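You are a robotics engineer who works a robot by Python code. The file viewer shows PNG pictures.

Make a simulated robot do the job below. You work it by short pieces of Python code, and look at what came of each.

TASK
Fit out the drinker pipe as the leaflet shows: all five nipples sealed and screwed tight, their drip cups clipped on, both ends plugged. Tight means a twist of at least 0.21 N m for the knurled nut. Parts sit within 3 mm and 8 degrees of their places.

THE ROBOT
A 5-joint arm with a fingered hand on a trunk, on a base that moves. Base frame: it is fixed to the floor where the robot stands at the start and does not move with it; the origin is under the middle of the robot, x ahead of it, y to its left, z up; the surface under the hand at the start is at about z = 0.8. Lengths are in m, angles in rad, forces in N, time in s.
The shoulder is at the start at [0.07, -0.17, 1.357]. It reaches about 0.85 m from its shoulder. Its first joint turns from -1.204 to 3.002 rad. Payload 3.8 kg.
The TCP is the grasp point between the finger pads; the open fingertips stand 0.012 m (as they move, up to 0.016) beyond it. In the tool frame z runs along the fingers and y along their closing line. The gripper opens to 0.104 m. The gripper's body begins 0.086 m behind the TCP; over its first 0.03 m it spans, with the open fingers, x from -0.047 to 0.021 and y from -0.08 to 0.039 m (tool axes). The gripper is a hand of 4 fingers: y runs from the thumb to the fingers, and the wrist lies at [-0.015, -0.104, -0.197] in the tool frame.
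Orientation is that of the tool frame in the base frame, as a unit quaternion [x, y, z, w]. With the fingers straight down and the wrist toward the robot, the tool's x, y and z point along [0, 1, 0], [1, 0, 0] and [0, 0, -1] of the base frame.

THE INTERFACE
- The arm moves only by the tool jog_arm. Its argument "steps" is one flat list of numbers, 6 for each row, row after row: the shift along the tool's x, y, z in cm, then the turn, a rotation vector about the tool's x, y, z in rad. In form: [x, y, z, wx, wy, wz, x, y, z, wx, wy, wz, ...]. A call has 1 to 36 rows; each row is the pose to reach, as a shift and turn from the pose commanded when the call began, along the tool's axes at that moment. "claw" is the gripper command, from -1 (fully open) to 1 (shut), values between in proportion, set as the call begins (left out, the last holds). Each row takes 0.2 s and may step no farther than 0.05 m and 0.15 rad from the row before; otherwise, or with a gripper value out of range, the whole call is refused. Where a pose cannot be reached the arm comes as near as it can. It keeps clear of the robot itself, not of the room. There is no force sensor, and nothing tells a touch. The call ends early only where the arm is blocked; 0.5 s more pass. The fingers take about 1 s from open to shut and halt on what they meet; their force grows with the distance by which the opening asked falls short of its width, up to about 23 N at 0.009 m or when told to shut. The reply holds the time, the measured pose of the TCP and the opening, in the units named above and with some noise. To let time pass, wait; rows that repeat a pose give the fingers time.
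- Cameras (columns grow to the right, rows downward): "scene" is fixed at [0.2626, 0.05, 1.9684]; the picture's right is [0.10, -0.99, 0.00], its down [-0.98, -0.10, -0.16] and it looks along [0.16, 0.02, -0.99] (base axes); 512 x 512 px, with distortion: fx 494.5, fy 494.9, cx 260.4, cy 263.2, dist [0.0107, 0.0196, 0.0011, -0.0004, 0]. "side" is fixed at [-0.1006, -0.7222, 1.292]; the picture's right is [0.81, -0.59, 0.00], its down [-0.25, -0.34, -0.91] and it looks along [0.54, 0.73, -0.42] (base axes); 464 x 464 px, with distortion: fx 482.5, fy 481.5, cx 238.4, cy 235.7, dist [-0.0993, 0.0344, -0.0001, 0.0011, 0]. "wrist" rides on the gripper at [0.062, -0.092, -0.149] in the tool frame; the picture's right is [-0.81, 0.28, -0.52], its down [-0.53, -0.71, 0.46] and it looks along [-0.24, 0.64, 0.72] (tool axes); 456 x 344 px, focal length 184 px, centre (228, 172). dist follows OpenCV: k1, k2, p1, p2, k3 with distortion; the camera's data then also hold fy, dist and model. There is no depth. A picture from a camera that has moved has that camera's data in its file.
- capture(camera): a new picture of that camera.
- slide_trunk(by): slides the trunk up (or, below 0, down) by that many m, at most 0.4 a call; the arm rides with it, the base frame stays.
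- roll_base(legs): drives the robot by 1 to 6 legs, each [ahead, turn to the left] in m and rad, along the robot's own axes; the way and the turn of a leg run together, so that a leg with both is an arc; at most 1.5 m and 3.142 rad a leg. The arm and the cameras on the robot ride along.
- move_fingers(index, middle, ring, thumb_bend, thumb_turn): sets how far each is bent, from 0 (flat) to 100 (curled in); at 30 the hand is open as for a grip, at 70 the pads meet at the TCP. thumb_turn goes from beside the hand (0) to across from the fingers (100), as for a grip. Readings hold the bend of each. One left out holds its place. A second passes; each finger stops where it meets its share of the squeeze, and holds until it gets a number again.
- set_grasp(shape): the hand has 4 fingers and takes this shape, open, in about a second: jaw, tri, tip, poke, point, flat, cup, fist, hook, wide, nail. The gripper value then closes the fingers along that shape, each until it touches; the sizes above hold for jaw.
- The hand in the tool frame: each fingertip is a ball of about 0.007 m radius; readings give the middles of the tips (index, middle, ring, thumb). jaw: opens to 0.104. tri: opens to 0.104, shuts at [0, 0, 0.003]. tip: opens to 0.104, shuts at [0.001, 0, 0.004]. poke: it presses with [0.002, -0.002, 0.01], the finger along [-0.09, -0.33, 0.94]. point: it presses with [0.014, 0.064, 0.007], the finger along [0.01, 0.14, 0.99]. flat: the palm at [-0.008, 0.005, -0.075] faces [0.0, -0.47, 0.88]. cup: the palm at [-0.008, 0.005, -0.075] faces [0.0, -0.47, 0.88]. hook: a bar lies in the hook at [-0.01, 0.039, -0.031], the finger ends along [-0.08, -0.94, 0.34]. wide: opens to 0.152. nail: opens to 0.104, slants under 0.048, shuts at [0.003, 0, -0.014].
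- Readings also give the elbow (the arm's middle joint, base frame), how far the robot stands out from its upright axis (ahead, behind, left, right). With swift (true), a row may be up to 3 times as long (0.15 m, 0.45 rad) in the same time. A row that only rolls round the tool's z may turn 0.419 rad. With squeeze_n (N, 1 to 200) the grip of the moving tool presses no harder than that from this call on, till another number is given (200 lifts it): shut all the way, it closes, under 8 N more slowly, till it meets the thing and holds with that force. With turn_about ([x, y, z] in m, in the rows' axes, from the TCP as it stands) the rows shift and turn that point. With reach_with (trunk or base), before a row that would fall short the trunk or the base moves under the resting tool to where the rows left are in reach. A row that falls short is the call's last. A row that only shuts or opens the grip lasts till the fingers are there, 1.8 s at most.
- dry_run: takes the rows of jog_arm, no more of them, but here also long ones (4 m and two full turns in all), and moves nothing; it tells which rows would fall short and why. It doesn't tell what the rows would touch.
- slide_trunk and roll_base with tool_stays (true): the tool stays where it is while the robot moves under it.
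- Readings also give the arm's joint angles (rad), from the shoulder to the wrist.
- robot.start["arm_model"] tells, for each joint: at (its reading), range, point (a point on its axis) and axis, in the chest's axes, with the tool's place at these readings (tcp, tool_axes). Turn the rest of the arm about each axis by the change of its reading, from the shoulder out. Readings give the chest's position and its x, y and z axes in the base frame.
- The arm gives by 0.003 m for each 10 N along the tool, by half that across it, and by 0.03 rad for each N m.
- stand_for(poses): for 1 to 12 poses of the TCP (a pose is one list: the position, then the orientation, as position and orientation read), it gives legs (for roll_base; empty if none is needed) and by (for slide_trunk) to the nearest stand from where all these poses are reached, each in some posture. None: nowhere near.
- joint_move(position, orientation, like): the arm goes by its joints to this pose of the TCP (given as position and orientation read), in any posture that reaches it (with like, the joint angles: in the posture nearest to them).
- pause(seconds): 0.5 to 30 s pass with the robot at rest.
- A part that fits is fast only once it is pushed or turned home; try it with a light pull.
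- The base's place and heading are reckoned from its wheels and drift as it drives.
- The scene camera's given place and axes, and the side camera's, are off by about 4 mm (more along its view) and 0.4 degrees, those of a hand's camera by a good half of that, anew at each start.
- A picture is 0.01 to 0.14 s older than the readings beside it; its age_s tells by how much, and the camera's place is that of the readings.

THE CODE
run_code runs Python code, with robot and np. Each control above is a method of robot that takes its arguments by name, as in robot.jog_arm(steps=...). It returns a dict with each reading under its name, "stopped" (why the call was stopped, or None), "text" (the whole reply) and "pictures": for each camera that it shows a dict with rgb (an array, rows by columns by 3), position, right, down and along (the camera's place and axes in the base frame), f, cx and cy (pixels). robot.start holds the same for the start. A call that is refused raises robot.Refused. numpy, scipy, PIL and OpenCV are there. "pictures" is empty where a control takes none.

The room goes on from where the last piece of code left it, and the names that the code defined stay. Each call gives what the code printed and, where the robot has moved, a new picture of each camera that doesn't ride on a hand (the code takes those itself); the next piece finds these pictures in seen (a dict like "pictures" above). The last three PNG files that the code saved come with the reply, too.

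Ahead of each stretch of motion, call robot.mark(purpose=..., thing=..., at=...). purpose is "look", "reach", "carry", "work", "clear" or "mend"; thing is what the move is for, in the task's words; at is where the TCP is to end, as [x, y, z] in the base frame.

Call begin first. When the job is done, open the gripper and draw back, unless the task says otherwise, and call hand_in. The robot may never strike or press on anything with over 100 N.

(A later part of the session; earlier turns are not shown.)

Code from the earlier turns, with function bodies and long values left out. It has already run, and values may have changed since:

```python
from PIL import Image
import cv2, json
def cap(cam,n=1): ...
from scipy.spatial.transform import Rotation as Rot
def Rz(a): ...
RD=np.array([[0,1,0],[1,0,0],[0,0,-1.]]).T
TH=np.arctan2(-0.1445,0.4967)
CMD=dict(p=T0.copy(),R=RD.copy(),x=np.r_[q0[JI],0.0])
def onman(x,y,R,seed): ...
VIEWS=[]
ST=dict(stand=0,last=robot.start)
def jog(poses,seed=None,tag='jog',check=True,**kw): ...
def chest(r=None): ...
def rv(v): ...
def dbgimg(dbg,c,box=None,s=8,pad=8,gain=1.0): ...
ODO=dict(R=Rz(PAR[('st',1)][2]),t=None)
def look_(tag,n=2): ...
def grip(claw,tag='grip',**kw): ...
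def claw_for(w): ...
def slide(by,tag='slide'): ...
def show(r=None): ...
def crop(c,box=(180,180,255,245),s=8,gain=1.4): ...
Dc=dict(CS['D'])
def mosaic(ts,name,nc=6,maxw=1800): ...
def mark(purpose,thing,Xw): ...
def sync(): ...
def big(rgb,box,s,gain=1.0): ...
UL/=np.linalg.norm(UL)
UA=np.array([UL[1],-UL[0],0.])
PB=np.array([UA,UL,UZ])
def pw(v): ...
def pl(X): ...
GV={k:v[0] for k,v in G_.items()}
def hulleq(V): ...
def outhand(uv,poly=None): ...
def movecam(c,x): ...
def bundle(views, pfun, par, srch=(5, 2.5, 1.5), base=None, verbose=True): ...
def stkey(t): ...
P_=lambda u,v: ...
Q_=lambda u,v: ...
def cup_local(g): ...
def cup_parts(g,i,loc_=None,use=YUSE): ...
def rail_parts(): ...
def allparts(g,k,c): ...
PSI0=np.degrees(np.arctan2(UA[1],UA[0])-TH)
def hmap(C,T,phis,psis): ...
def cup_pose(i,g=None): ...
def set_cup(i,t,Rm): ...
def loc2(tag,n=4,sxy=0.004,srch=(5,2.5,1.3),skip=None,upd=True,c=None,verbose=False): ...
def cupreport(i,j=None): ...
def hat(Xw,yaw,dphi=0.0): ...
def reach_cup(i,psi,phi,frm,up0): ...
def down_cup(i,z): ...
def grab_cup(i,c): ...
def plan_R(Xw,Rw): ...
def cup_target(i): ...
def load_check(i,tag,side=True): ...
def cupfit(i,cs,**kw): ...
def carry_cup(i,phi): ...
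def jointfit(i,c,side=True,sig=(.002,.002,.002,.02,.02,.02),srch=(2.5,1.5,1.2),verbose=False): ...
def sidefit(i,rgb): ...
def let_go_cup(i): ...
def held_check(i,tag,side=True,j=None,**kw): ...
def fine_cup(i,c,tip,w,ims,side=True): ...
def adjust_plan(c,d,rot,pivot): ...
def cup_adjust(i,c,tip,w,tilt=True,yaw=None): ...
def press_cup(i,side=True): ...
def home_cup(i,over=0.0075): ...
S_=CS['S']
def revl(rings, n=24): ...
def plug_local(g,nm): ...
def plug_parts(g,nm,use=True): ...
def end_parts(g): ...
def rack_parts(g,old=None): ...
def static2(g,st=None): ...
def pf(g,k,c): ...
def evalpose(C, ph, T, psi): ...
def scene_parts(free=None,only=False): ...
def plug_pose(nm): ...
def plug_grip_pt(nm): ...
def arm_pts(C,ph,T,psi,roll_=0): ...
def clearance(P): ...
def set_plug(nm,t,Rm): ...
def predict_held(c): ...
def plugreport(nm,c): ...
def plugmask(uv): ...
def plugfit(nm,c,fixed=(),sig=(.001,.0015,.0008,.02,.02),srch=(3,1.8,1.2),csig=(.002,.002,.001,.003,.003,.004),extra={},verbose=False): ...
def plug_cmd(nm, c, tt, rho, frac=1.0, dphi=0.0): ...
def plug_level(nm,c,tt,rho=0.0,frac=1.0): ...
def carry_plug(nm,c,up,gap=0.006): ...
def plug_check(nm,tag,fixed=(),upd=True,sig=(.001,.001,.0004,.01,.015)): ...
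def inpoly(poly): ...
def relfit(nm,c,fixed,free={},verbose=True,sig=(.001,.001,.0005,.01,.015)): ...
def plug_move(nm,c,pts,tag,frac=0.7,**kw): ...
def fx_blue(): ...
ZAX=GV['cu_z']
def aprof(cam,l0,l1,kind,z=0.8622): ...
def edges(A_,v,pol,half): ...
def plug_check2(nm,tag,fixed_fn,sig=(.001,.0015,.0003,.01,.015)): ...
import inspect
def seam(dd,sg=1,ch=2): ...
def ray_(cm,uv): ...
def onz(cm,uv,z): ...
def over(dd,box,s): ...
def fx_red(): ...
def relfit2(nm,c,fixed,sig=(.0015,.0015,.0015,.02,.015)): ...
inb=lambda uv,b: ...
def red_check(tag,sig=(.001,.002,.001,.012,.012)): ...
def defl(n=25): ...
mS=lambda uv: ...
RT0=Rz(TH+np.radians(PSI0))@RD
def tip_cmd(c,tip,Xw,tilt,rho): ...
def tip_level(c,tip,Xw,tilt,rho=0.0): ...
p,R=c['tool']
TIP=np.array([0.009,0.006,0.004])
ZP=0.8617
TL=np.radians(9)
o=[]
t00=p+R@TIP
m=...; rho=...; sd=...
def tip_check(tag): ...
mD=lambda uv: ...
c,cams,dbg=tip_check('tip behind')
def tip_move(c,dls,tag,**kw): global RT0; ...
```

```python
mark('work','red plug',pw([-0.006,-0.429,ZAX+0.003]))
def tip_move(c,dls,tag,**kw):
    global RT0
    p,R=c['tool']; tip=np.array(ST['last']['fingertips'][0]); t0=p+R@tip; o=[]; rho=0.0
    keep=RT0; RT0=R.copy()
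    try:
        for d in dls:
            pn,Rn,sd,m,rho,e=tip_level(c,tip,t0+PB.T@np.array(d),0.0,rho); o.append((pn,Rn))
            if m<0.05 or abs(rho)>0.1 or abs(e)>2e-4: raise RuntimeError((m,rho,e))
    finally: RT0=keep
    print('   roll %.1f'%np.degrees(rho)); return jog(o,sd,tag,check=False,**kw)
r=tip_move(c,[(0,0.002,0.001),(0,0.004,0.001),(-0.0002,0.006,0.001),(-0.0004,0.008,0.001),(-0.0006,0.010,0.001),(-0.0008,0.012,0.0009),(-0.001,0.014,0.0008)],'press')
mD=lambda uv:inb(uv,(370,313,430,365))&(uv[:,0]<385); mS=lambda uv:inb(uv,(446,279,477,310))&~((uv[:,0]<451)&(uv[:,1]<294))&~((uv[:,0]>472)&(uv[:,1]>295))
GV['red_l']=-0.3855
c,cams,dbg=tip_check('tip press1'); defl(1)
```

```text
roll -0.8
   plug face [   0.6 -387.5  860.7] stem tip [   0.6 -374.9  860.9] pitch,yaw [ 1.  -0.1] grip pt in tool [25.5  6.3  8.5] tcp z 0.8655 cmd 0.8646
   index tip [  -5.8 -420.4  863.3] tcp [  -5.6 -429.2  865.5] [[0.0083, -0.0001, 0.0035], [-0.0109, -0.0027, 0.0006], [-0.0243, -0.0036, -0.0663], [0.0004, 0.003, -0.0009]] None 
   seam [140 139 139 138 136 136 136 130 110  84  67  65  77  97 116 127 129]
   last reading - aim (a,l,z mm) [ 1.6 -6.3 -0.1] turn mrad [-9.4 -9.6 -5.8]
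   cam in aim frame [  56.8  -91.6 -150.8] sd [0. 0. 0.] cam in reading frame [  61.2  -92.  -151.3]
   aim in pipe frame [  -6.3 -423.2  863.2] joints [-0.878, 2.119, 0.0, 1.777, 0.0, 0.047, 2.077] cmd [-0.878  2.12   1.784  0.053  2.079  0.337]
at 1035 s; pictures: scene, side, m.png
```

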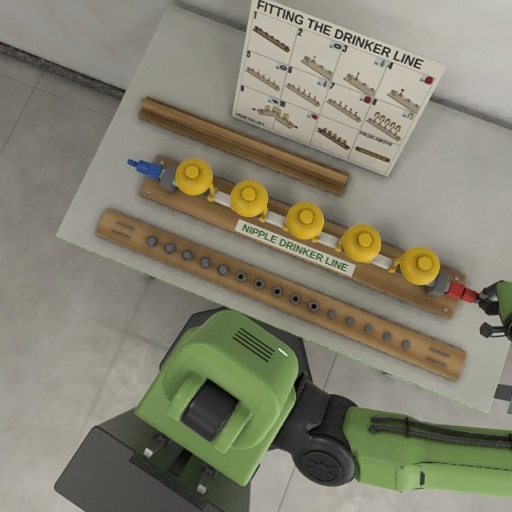

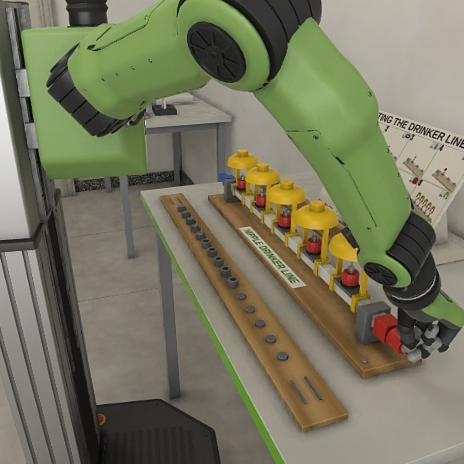

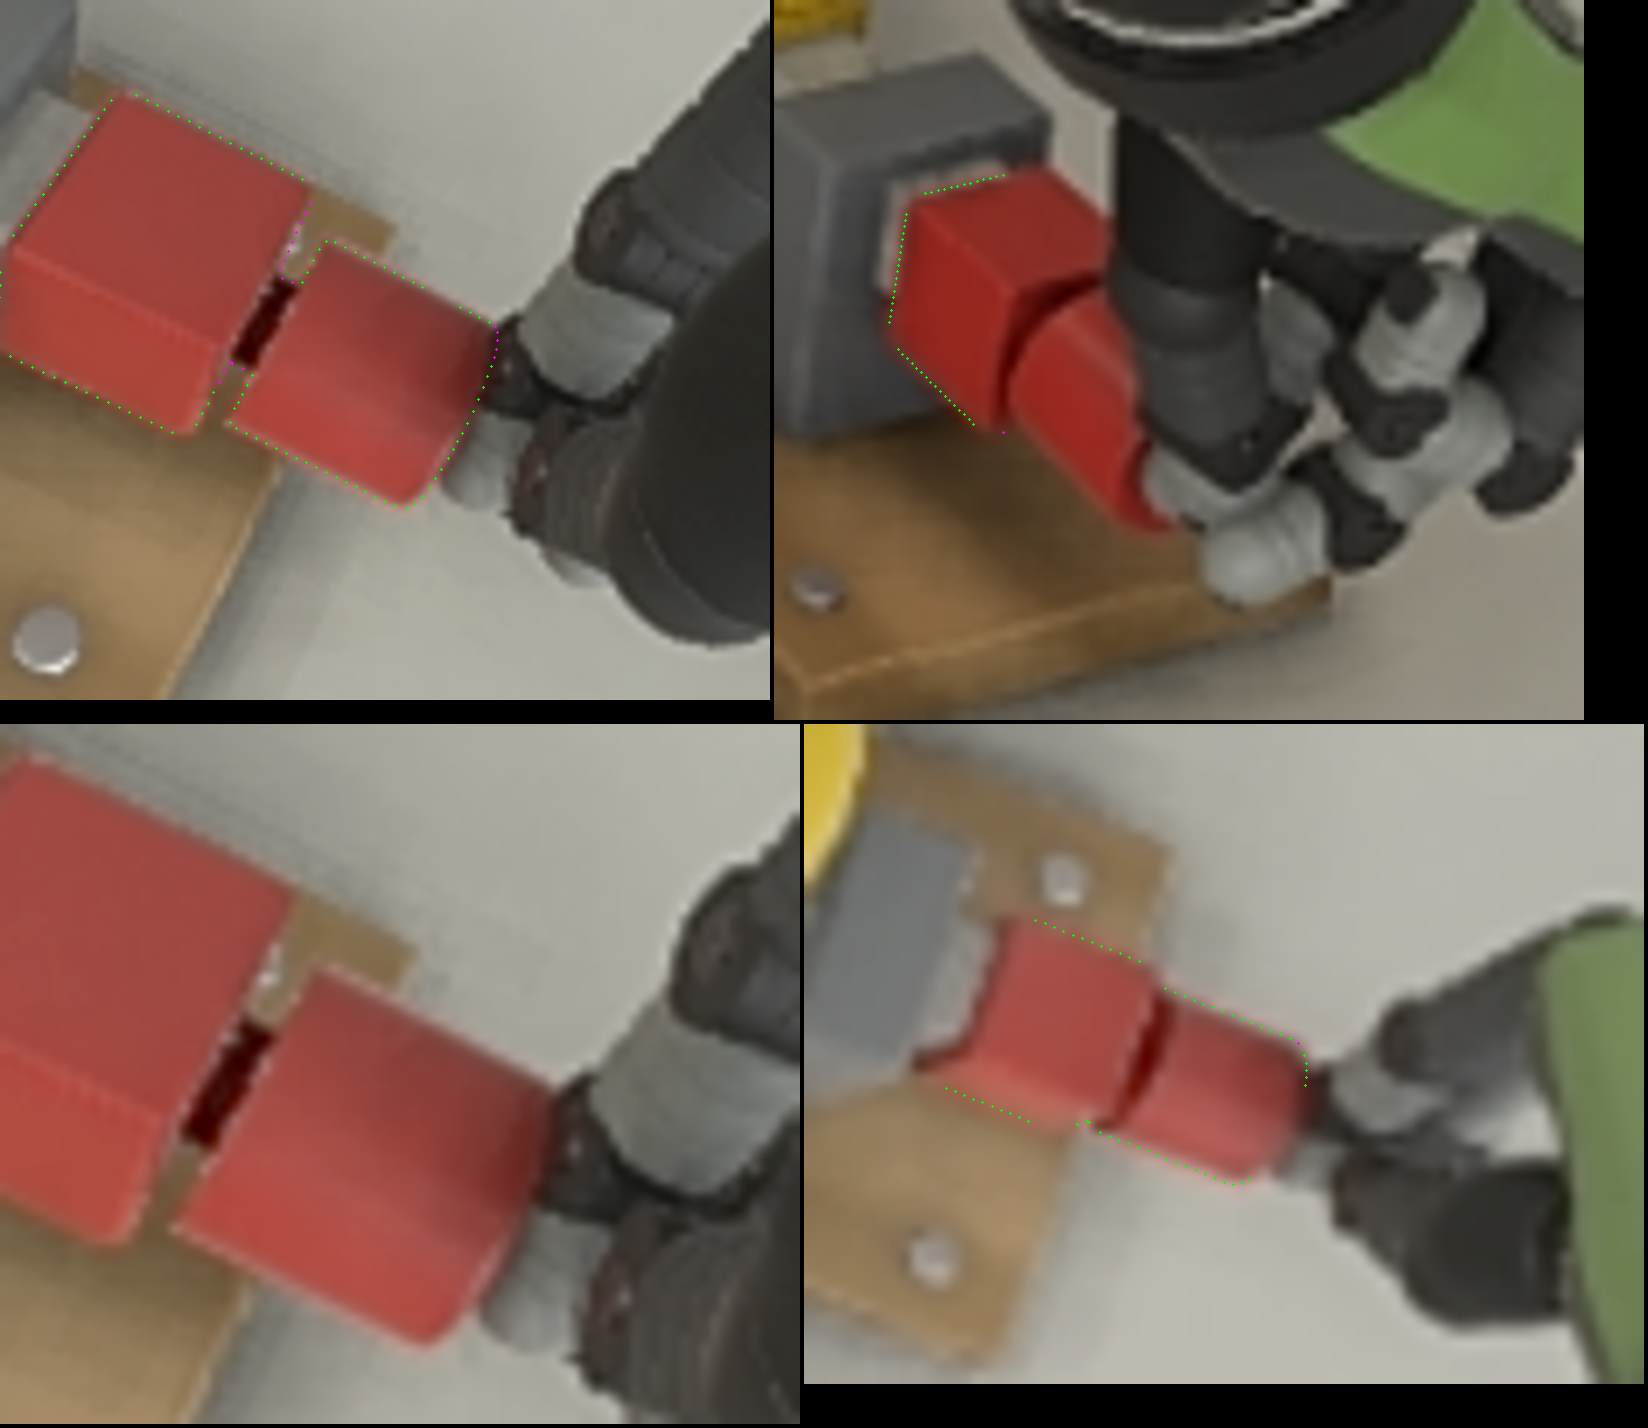

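```python
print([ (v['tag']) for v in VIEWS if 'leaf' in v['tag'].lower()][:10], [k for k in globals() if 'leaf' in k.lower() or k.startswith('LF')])
sc=cap('scene',40)['rgb']; sd0=cap('side',40)['rgb']
def warp(rgb,quad,w,h):
    Hm=cv2.getPerspectiveTransform(np.float32(quad),np.float32([[0,0],[w,0],[w,h],[0,h]])); return cv2.warpPerspective(rgb,Hm,(w,h),flags=cv2.INTER_LANCZOS4)
a=warp(sc,[(240,84),(400,145),(388,176),(233,114)],1760,420)
mosaic([a,big(sc,(232,85,325,150),14)],'m.png',1)
```

```text
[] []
at 1035 s; pictures: m.png
```

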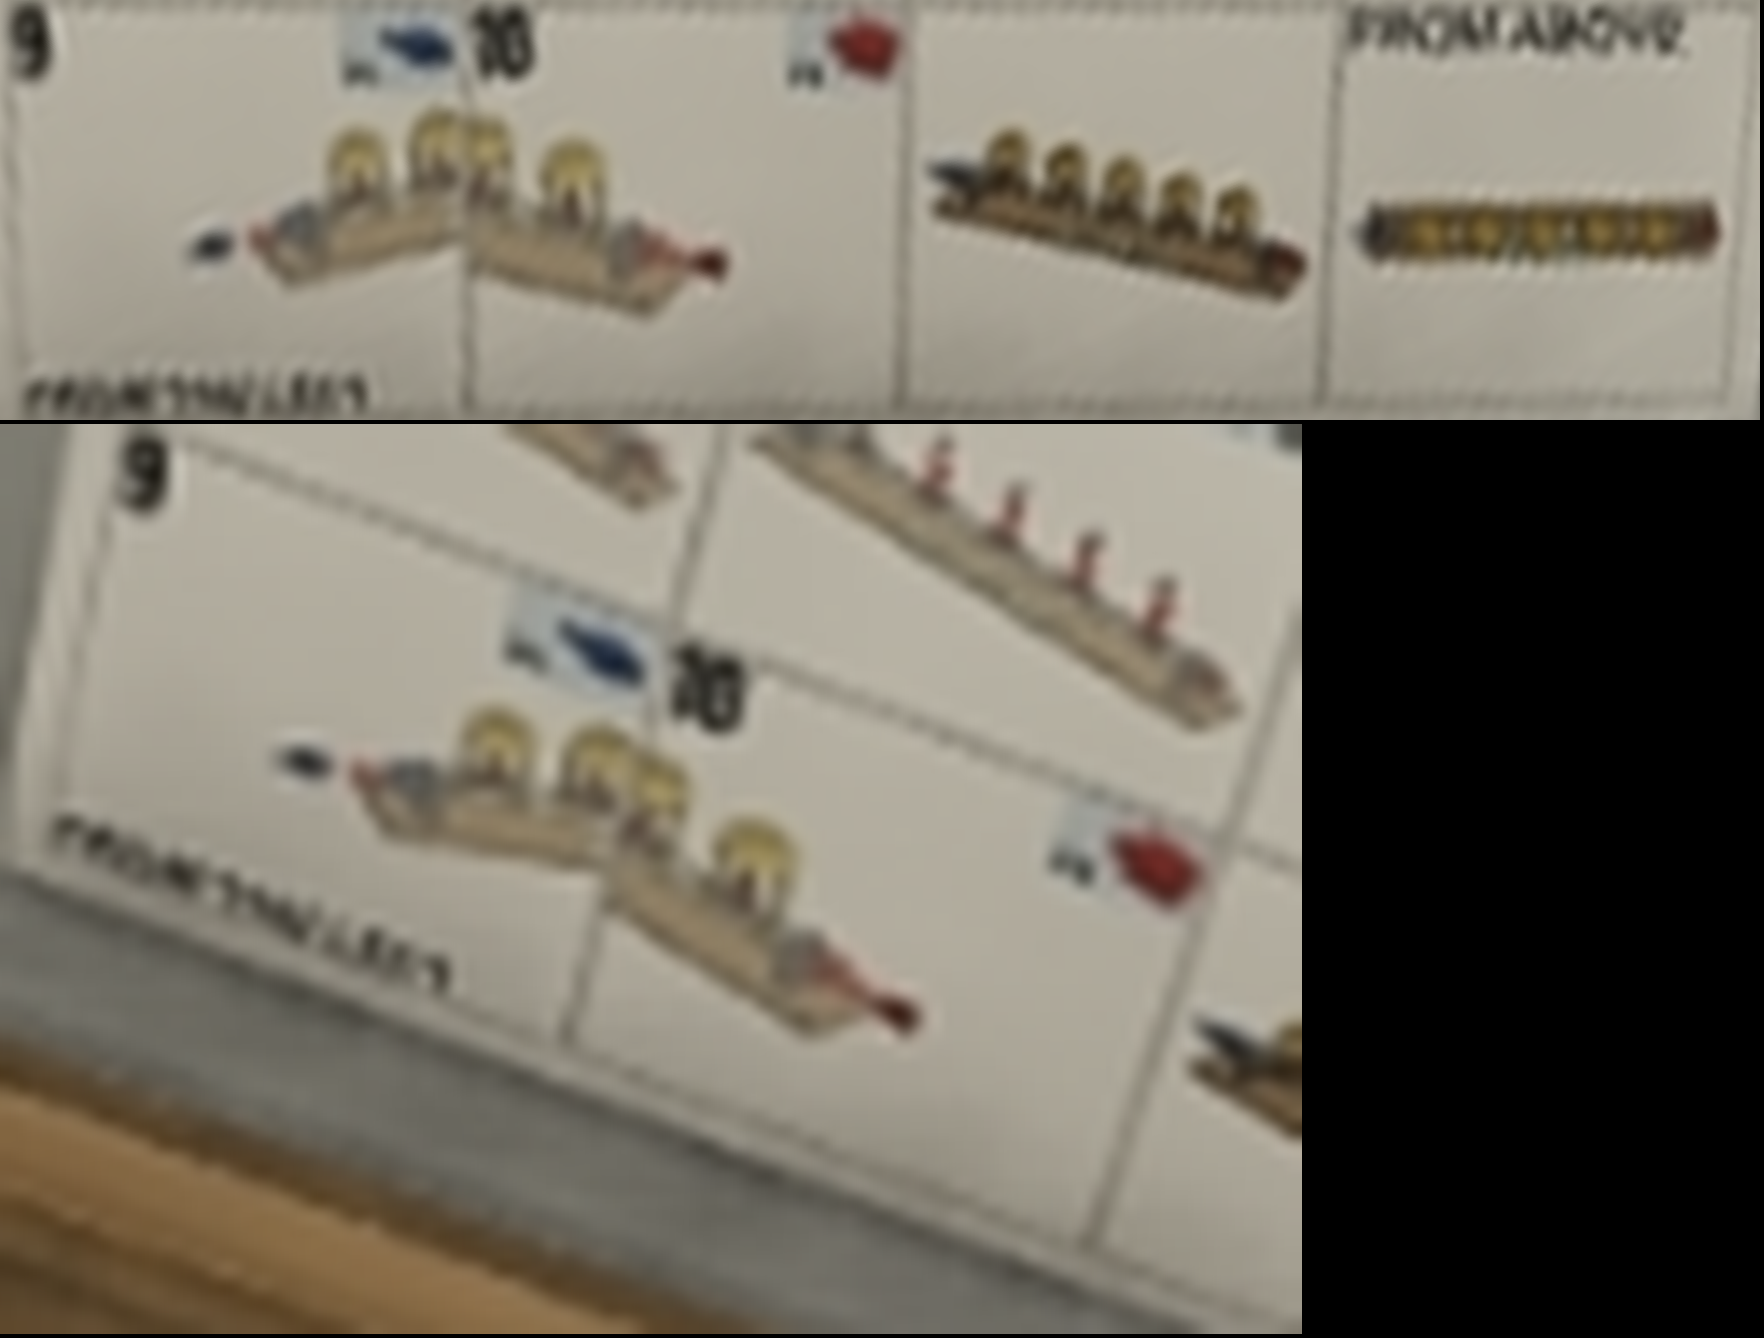

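```python
r=tip_move(c,[(-0.0001,0.0012,0.0002),(-0.0003,0.0024,0.0003),(-0.0004,0.0035,0.0004)],'press')
GV['red_l']=-0.3858
c,cams,dbg=tip_check('tip press2'); defl(1); print(r['chest position'])
```

```text
roll -0.3
   plug face [   0.2 -383.3  861.2] stem tip [   0.  -370.7  861.4] pitch,yaw [1.2 0.7] grip pt in tool [25.4  5.4  8.1] tcp z 0.8655 cmd 0.8650
   index tip [  -4.6 -417.4  863.8] tcp [  -4.8 -424.8  865.5] [[0.007, 0.0003, 0.0027], [-0.0109, -0.0027, 0.0006], [-0.0243, -0.0036, -0.0663], [0.0004, 0.003, -0.0009]] None 
   seam [140 140 139 138 138 138 137 133 127 126 130 135 136 135 135 134 134]
   last reading - aim (a,l,z mm) [ 3.  -4.3  2. ] turn mrad [-7.1 -6.  -3.4]
   cam in aim frame [  57.9  -91.3 -150.9] sd [0. 0. 0.] cam in reading frame [  60.5  -93.3 -149.1]
   aim in pipe frame [  -7.  -419.9  863.3] joints [-0.873, 2.121, 0.0, 1.789, 0.0, 0.038, 2.077] cmd [-0.874  2.117  1.799  0.038  2.077  0.337]
[0.1512, 0.1125, 1.1992]
at 1036 s; pictures: scene, side, m.png
```

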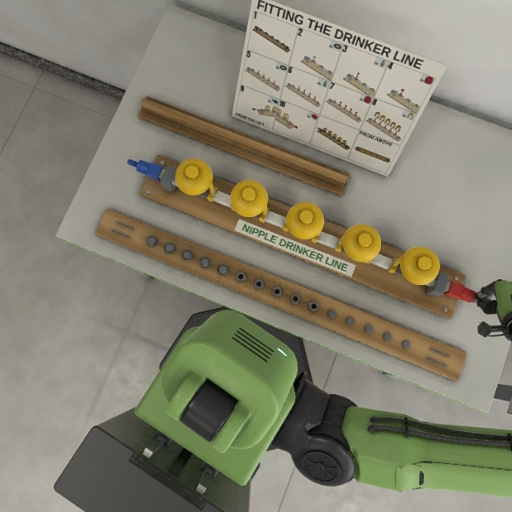

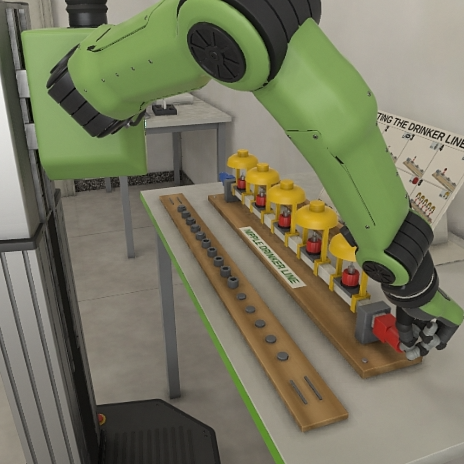

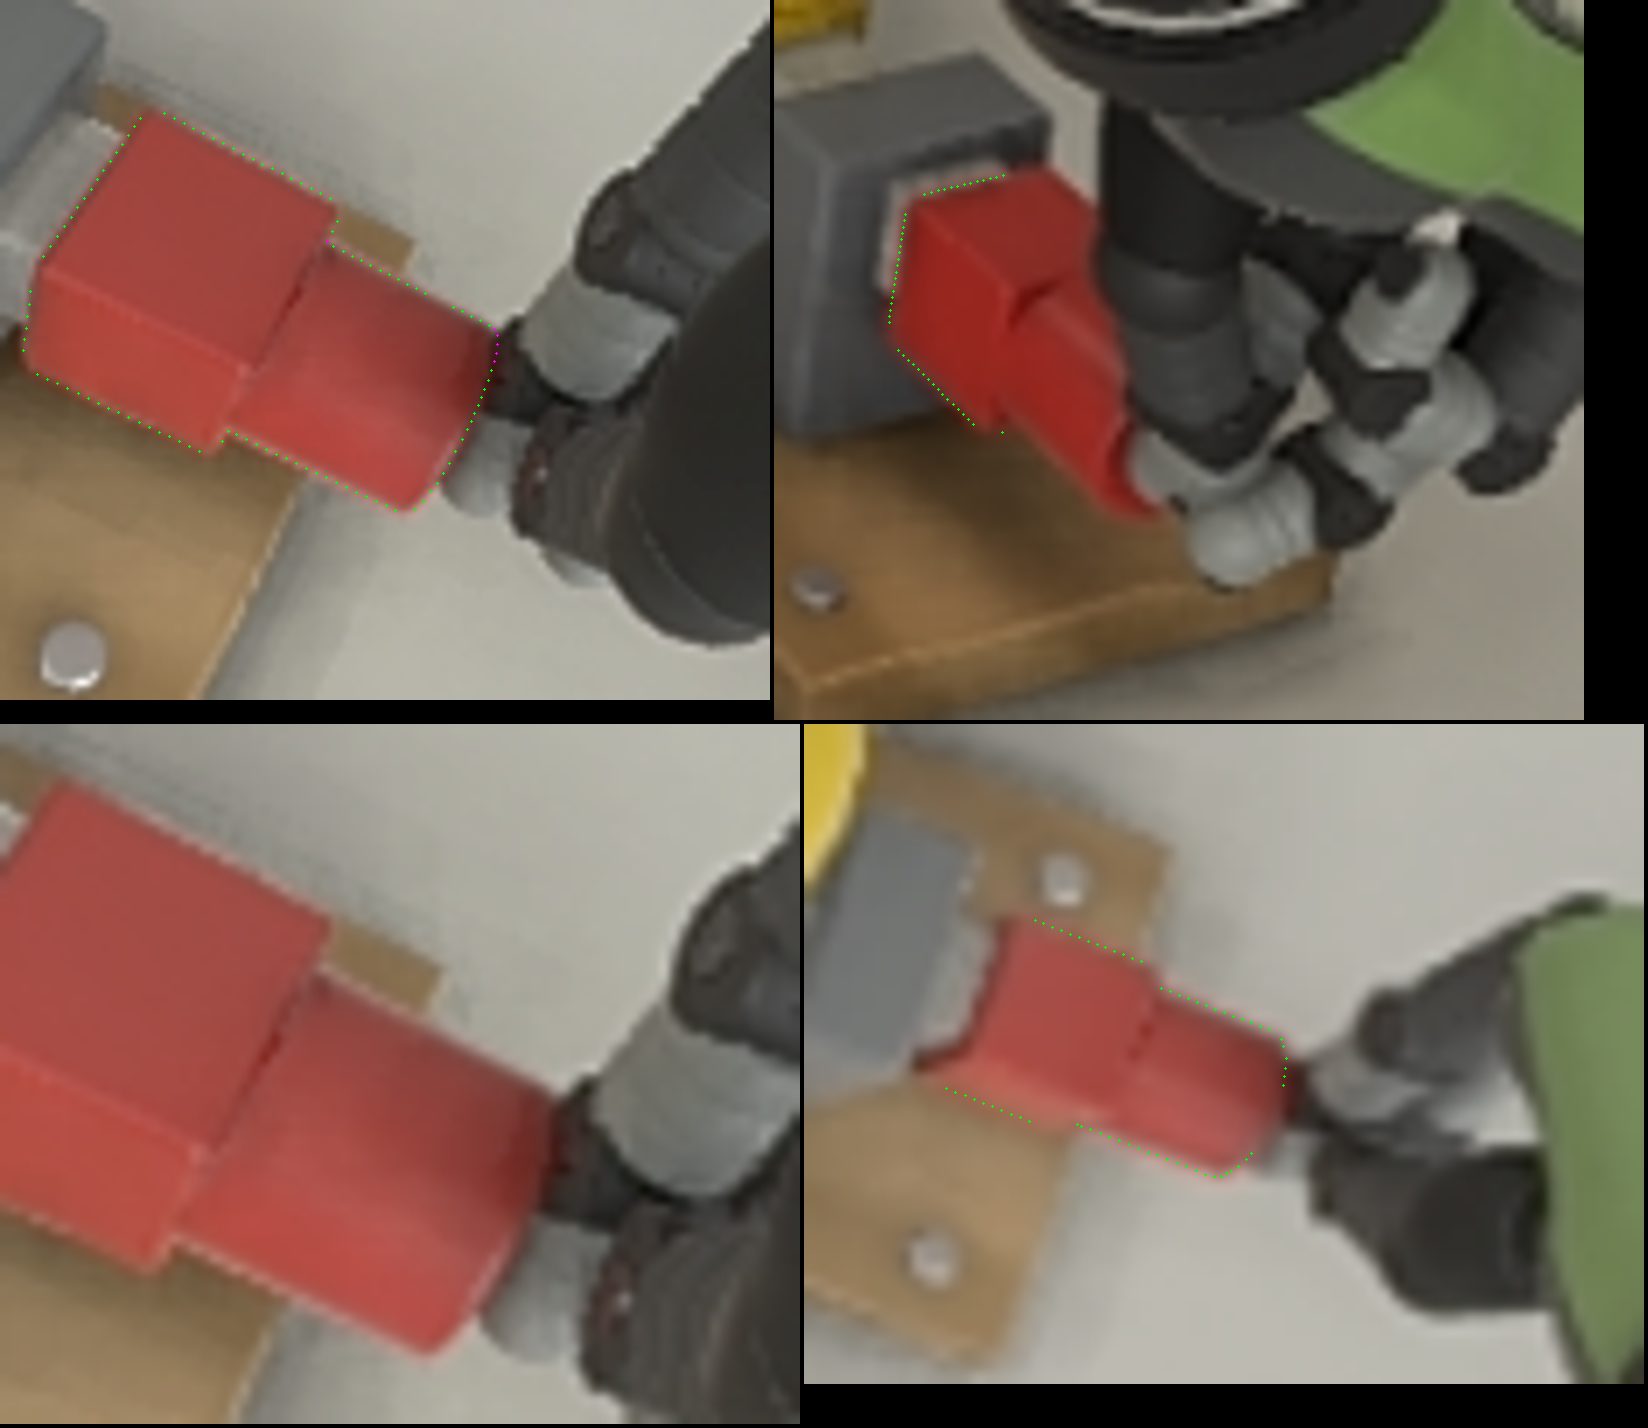

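```python
mark('work','red plug',pw([0.001,-0.4025,ZAX+0.003]))
tip_move(c,[(0.0005,-0.003,0),(0.001,-0.0075,0),(0.0015,-0.011,0)],'ease')
c=look_('red eased',8); mS=lambda uv:inb(uv,(446,279,477,310))&~((uv[:,0]<451)&(uv[:,1]<294)); fx=fx_red()
for k in range(2): g,cams,dbg=relfit2q('red',c,fx,(.001,.002,.001,.012,.012)); GV.update(g); c=cams[0]
plugreport('red',c); p,R=c['tool']; print(np.round(pl(p)*1e3,1),np.round(np.degrees(PB@Rot.from_matrix(R@RT0.T).as_rotvec()),1),np.round(seam(cams[2],-1,0)).astype(int))
p0=pl(p); Z=ZAX+0.0028; o=[]; rho=np.radians(4.5); O3=np.zeros(3)
for q,tl in (((p0[0]*0.7,p0[1]-0.001,Z),8),((p0[0]*0.3,p0[1]-0.002,Z),6.3),((0.0005,p0[1]-0.0015,Z),4.5),((0.0008,p0[1]+0.003,Z),3.5),((0.0008,-0.418,Z),3),((0.0008,-0.408,Z),3),((0.0008,-0.4020,Z),3),((0.0008,-0.4005,Z),3)):
    pn,Rn,sd,m,rho,e=tip_level(c,O3,pw(q),np.radians(tl),rho); o.append((pn,Rn)); print(np.round(np.array(q)*1e3,1),round(np.degrees(rho),1),round(m,2),round(e,5))
```

```text
roll 0.5
   plug face [  -0.  -383.1  861.7] stem tip [  -0.2 -370.5  862. ] pitch,yaw [1.2 0.8] grip pt in tool [30.6  6.5  7.9] tcp z 0.8650 cmd 0.8650
[  -6.  -429.7  865. ] [ 8.7  4.1 -0.2] [142 142 141 141 140 140 139 134 129 129 134 139 140 140 140 140 139]
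[  -4.2 -430.7  865. ] 4.1 0.27 -1e-05
[  -1.8 -431.7  865. ] 3.4 0.27 -0.0
[   0.5 -431.2  865. ] 2.7 0.27 -0.0
[   0.8 -426.7  865. ] 2.2 0.27 -1e-05
[   0.8 -418.   865. ] 2.2 0.27 0.0
[   0.8 -408.   865. ] 2.8 0.27 -1e-05
[   0.8 -402.   865. ] 3.2 0.26 -0.0
[   0.8 -400.5  865. ] 3.3 0.26 0.0
at 1037 s; pictures: scene, side
```

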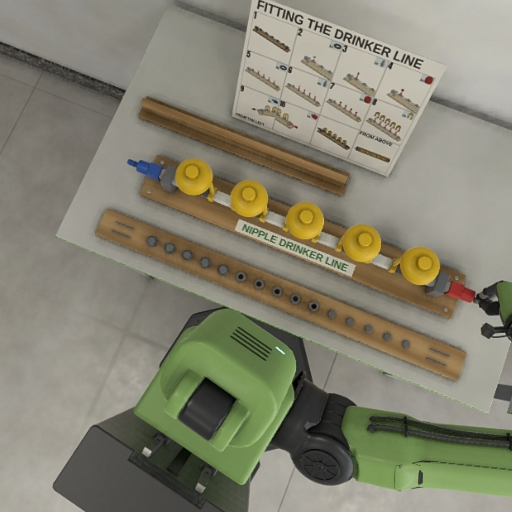

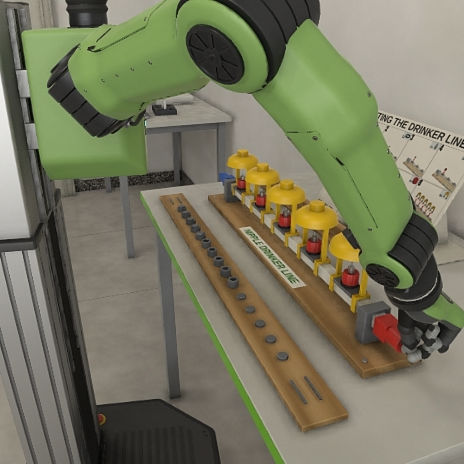

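```python
r=jog(o[:3],None,'open',check=False,claw=claw_for(0.044)); print(r['grip_width'],r['fingertips'])
assert r['grip_width']>0.040
r=jog(o[3:],sd,'round',check=False)
mD=lambda uv:inb(uv,(370,313,430,365))&((uv[:,0]<377)|((uv[:,0]>395)&(uv[:,1]>322)&~((uv[:,0]>402)&(uv[:,1]<343.5))))
mS=lambda uv:inb(uv,(446,279,468,310))&~((uv[:,0]<451)&(uv[:,1]<294))&~((uv[:,0]>460)&(uv[:,1]>296.5))&~((uv[:,1]<295)&(uv[:,0]>461))
r=grip(1,'soft',squeeze_n=2); print(r['grip_width'],r['fingertips'])
c,cams,dbg=red_check('red soft'); s_soft=cams[1]['rgb']
```

```text
0.0435 [[0.0074, 0.0298, 0.0042], [-0.0092, 0.029, 0.0035], [-0.0253, -0.007, -0.0561], [-0.0005, -0.0304, 0.0033]]
0.0269 [[0.0087, 0.0201, 0.0033], [-0.0089, 0.0204, 0.0033], [-0.025, -0.0075, -0.0569], [0.0004, -0.0219, 0.0023]]
  red soft [-0.  -0.6  0.   0.6  2.9  1.2] n 142 / 142 med 0.15
  fixed [-0.2  0.2 -0.1  0.   0.   0. ] n 57 / 57 med 0.07
  fixed [-0.  0. -0.  0.  0. -0.] n 26 / 26 med 0.10
red_a 0.3±0.2  red_l -382.8±0.2  red_z 861.3±0.3  red_rx 3.8±10.8  red_rz -8.5±9.3
  red soft [ 0.1  0.  -0.1  0.8  2.3  0.5] n 143 / 143 med 0.12
  fixed [-0.2  0.2 -0.1  0.   0.   0. ] n 60 / 60 med 0.07
  fixed [-0.  0. -0.  0.  0. -0.] n 26 / 26 med 0.10
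red_a 0.4±0.2  red_l -382.7±0.2  red_z 861.2±0.3  red_rx 3.2±10.7  red_rz -13.1±9.2
   plug face [   0.4 -382.7  861.2] stem tip [   0.6 -370.1  861.2] pitch,yaw [ 0.2 -0.7] grip pt in tool [ 2.9 -1.2  4. ] tcp z 0.8649 cmd 0.8651
   tcp [   1.7 -401.   864.9] [[0.0087, 0.0201, 0.0033], [-0.0089, 0.0204, 0.0033], [-0.025, -0.0075, -0.0569], [0.0004, -0.0219, 0.0023]] None seam [131 130 130 129 128 128 126 120 112 110 113 116 117 116 115 114 113]
at 1041 s; pictures: scene, side, m.png
```

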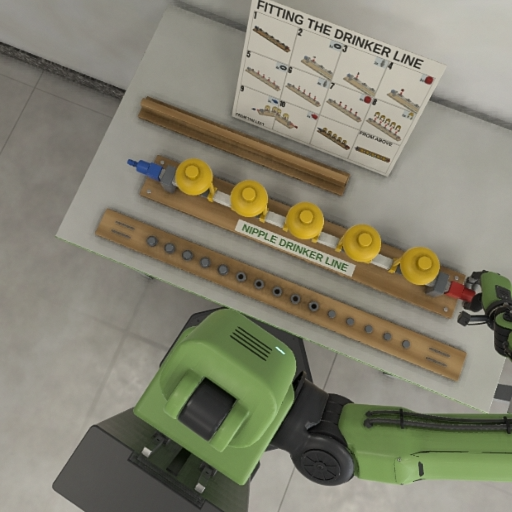

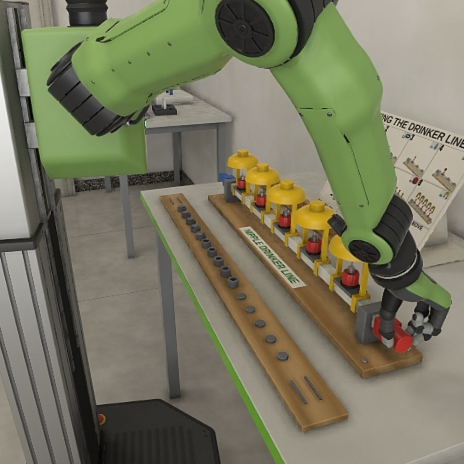

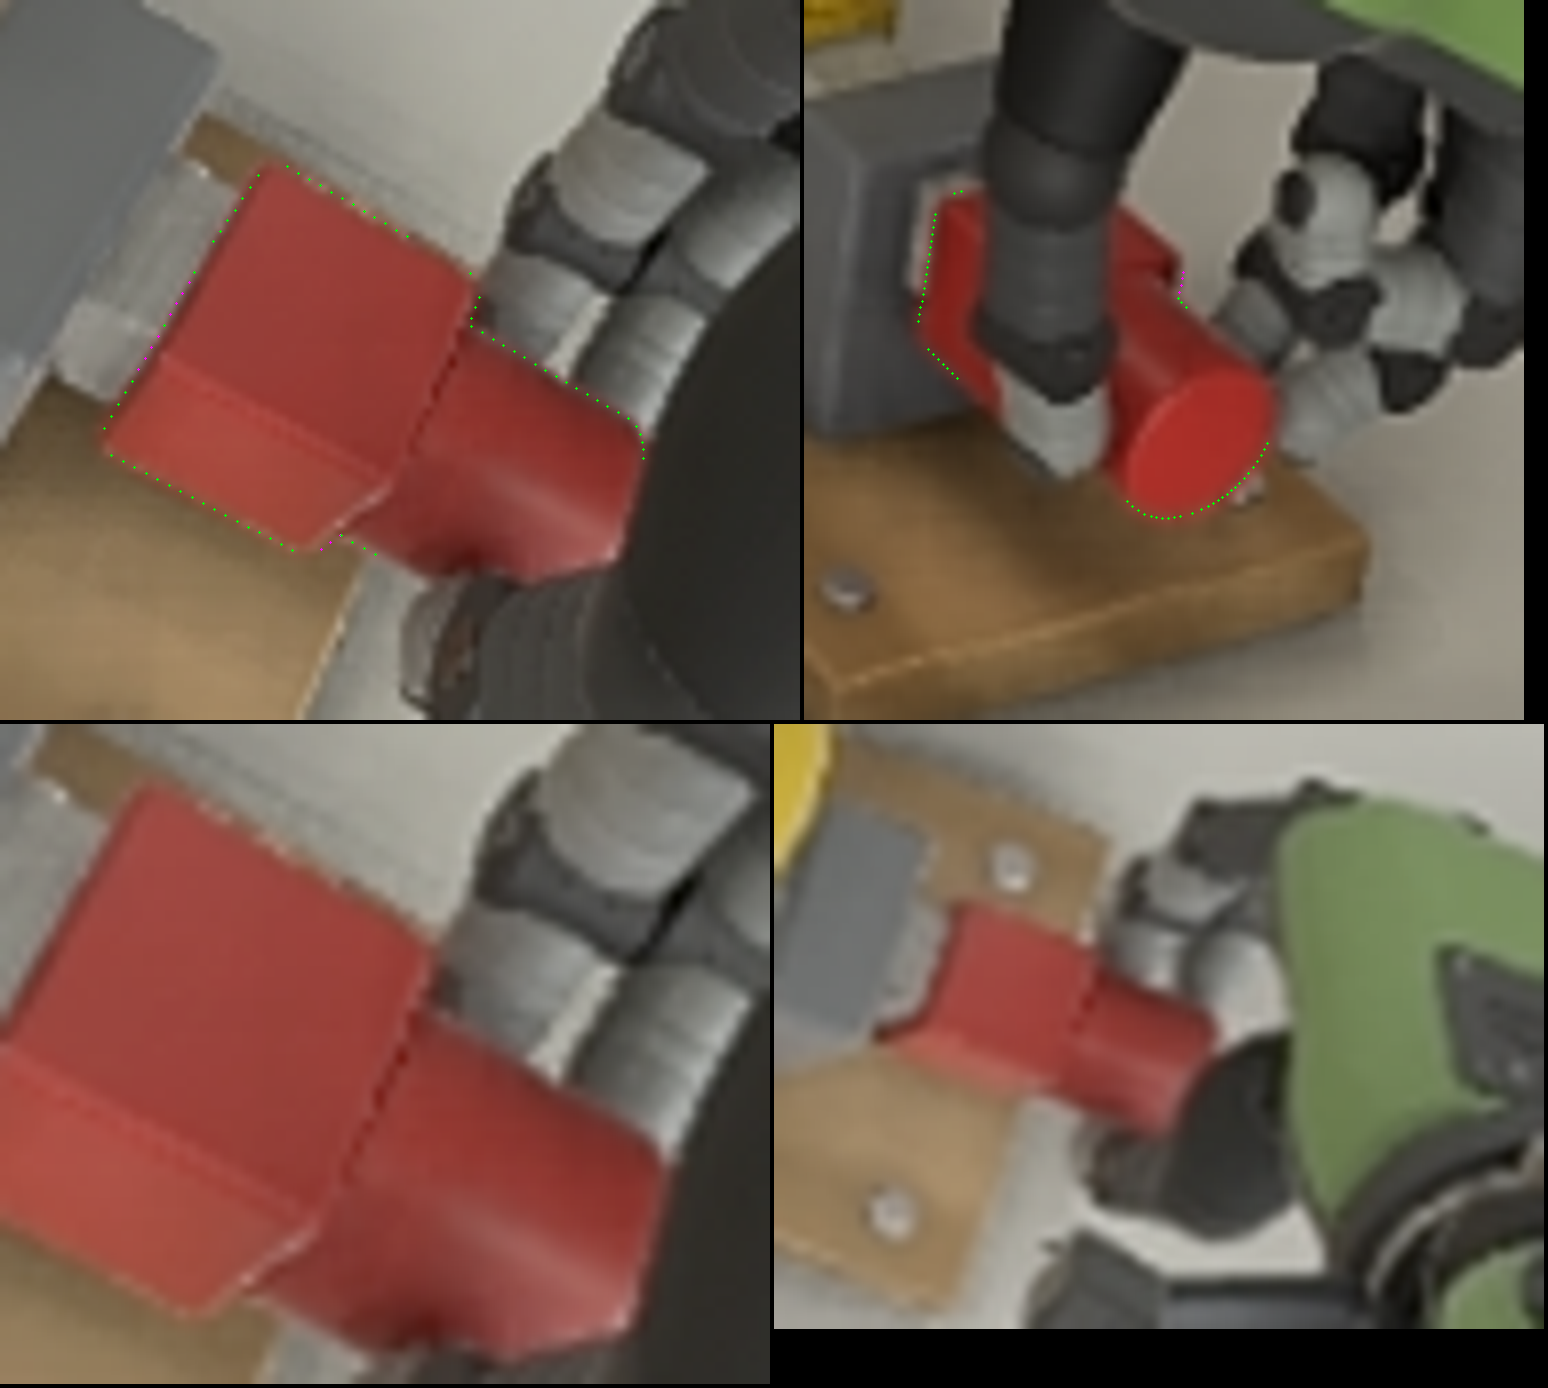

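```python
tip_move(c,[(0,-0.0018,0),(0,-0.0037,0),(0,-0.0055,0)],'pull')
c,cams,dbg=red_check('red pulled')
```

```text
roll -0.3
  red pulled [ 0.1 -0.9 -0.  -2.2  3.6 -0.6] n 151 / 151 med 0.11
  fixed [-0.2  0.1 -0.1  0.   0.   0. ] n 60 / 60 med 0.13
  fixed [-0.  0. -0.  0.  0. -0.] n 26 / 26 med 0.14
red_a -0.0±0.2  red_l -383.3±0.2  red_z 861.9±0.3  red_rx 2.5±10.5  red_rz -4.9±9.1
  red pulled [-0.1  0.   0.2 -1.8  2.6 -0.7] n 150 / 150 med 0.10
  fixed [-0.2  0.1 -0.1  0.   0.   0. ] n 63 / 63 med 0.11
  fixed [ 0.  0.  0.  0. -0.  0.] n 24 / 24 med 0.14
red_a 0.0±0.2  red_l -383.4±0.2  red_z 861.9±0.3  red_rx 2.8±10.5  red_rz -7.0±9.0
   plug face [   0.  -383.4  861.9] stem tip [   0.1 -370.8  861.9] pitch,yaw [ 0.2 -0.4] grip pt in tool [ 7.7 -1.1  3.6] tcp z 0.8649 cmd 0.8650
   tcp [   1.2 -406.4  864.9] [[0.0087, 0.0201, 0.0033], [-0.0089, 0.0188, 0.0047], [-0.0245, -0.0072, -0.0595], [0.0007, -0.0224, 0.0035]] None seam [133 133 132 131 130 130 129 123 115 113 117 121 122 122 122 122 122]
at 1042 s; pictures: scene, side, m.png
```

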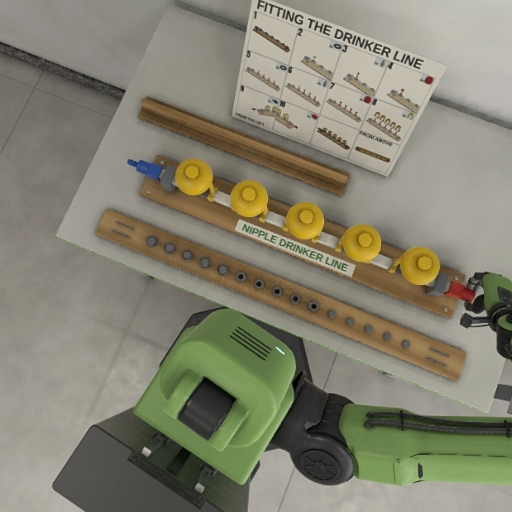

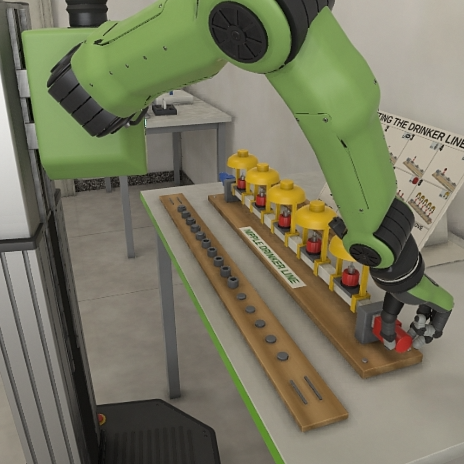

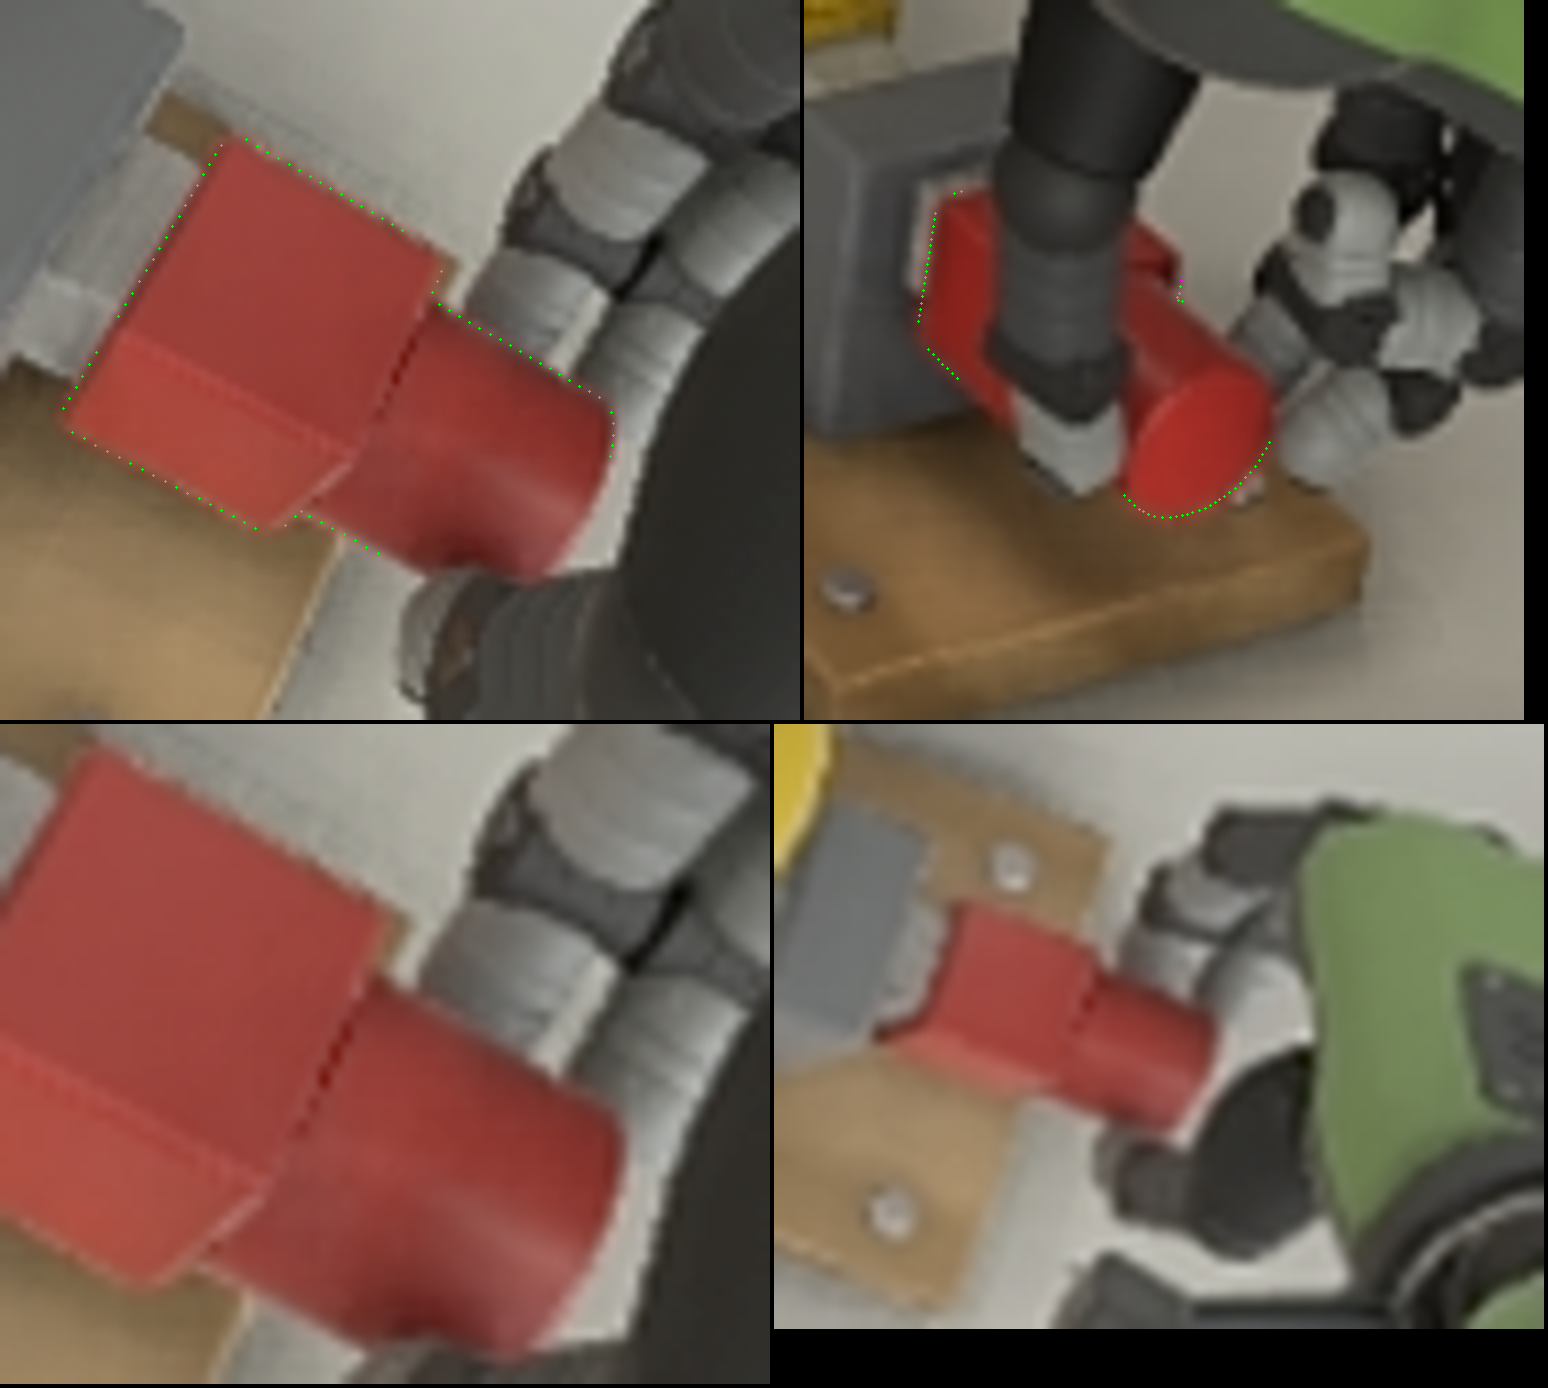

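```python
p=c['tool'][0]; mark('clear','red plug',p+[0,0,0.24])
r=grip(-1,'open',squeeze_n=200); print(r['grip_width']); r=slide(0.24); print(r['stopped'],r['grip_width']); show()
dS=dict(S_); dS['rgb']=cap('scene',30)['rgb']; dD=dict(Dc); dD['rgb']=cap('side',30)['rgb']; cw=look_('final',10)
Image.fromarray(big(dD['rgb'],(205,135,430,385),7,1.2)).save('f1.png')
Image.fromarray(big(dS['rgb'],(115,140,490,330),4.7,1.2)).save('f2.png')
Image.fromarray(big(cw['rgb'],(0,0,456,344),3.2,1.1)).save('f3.png')
```

```text
0.0973
None 0.0973
t 1050.7 table [ 0.5238 -0.2754  1.1028] zc 1.1050 dz -2.2 yaw_t 0.0 rad [ 0.002 -0.001  0.   ] w 0.0973 bend [31.0, 30.0, 95.0, 34.0, 97.0]
at 1059 s; pictures: scene, side, f1.png, f2.png, f3.png
```

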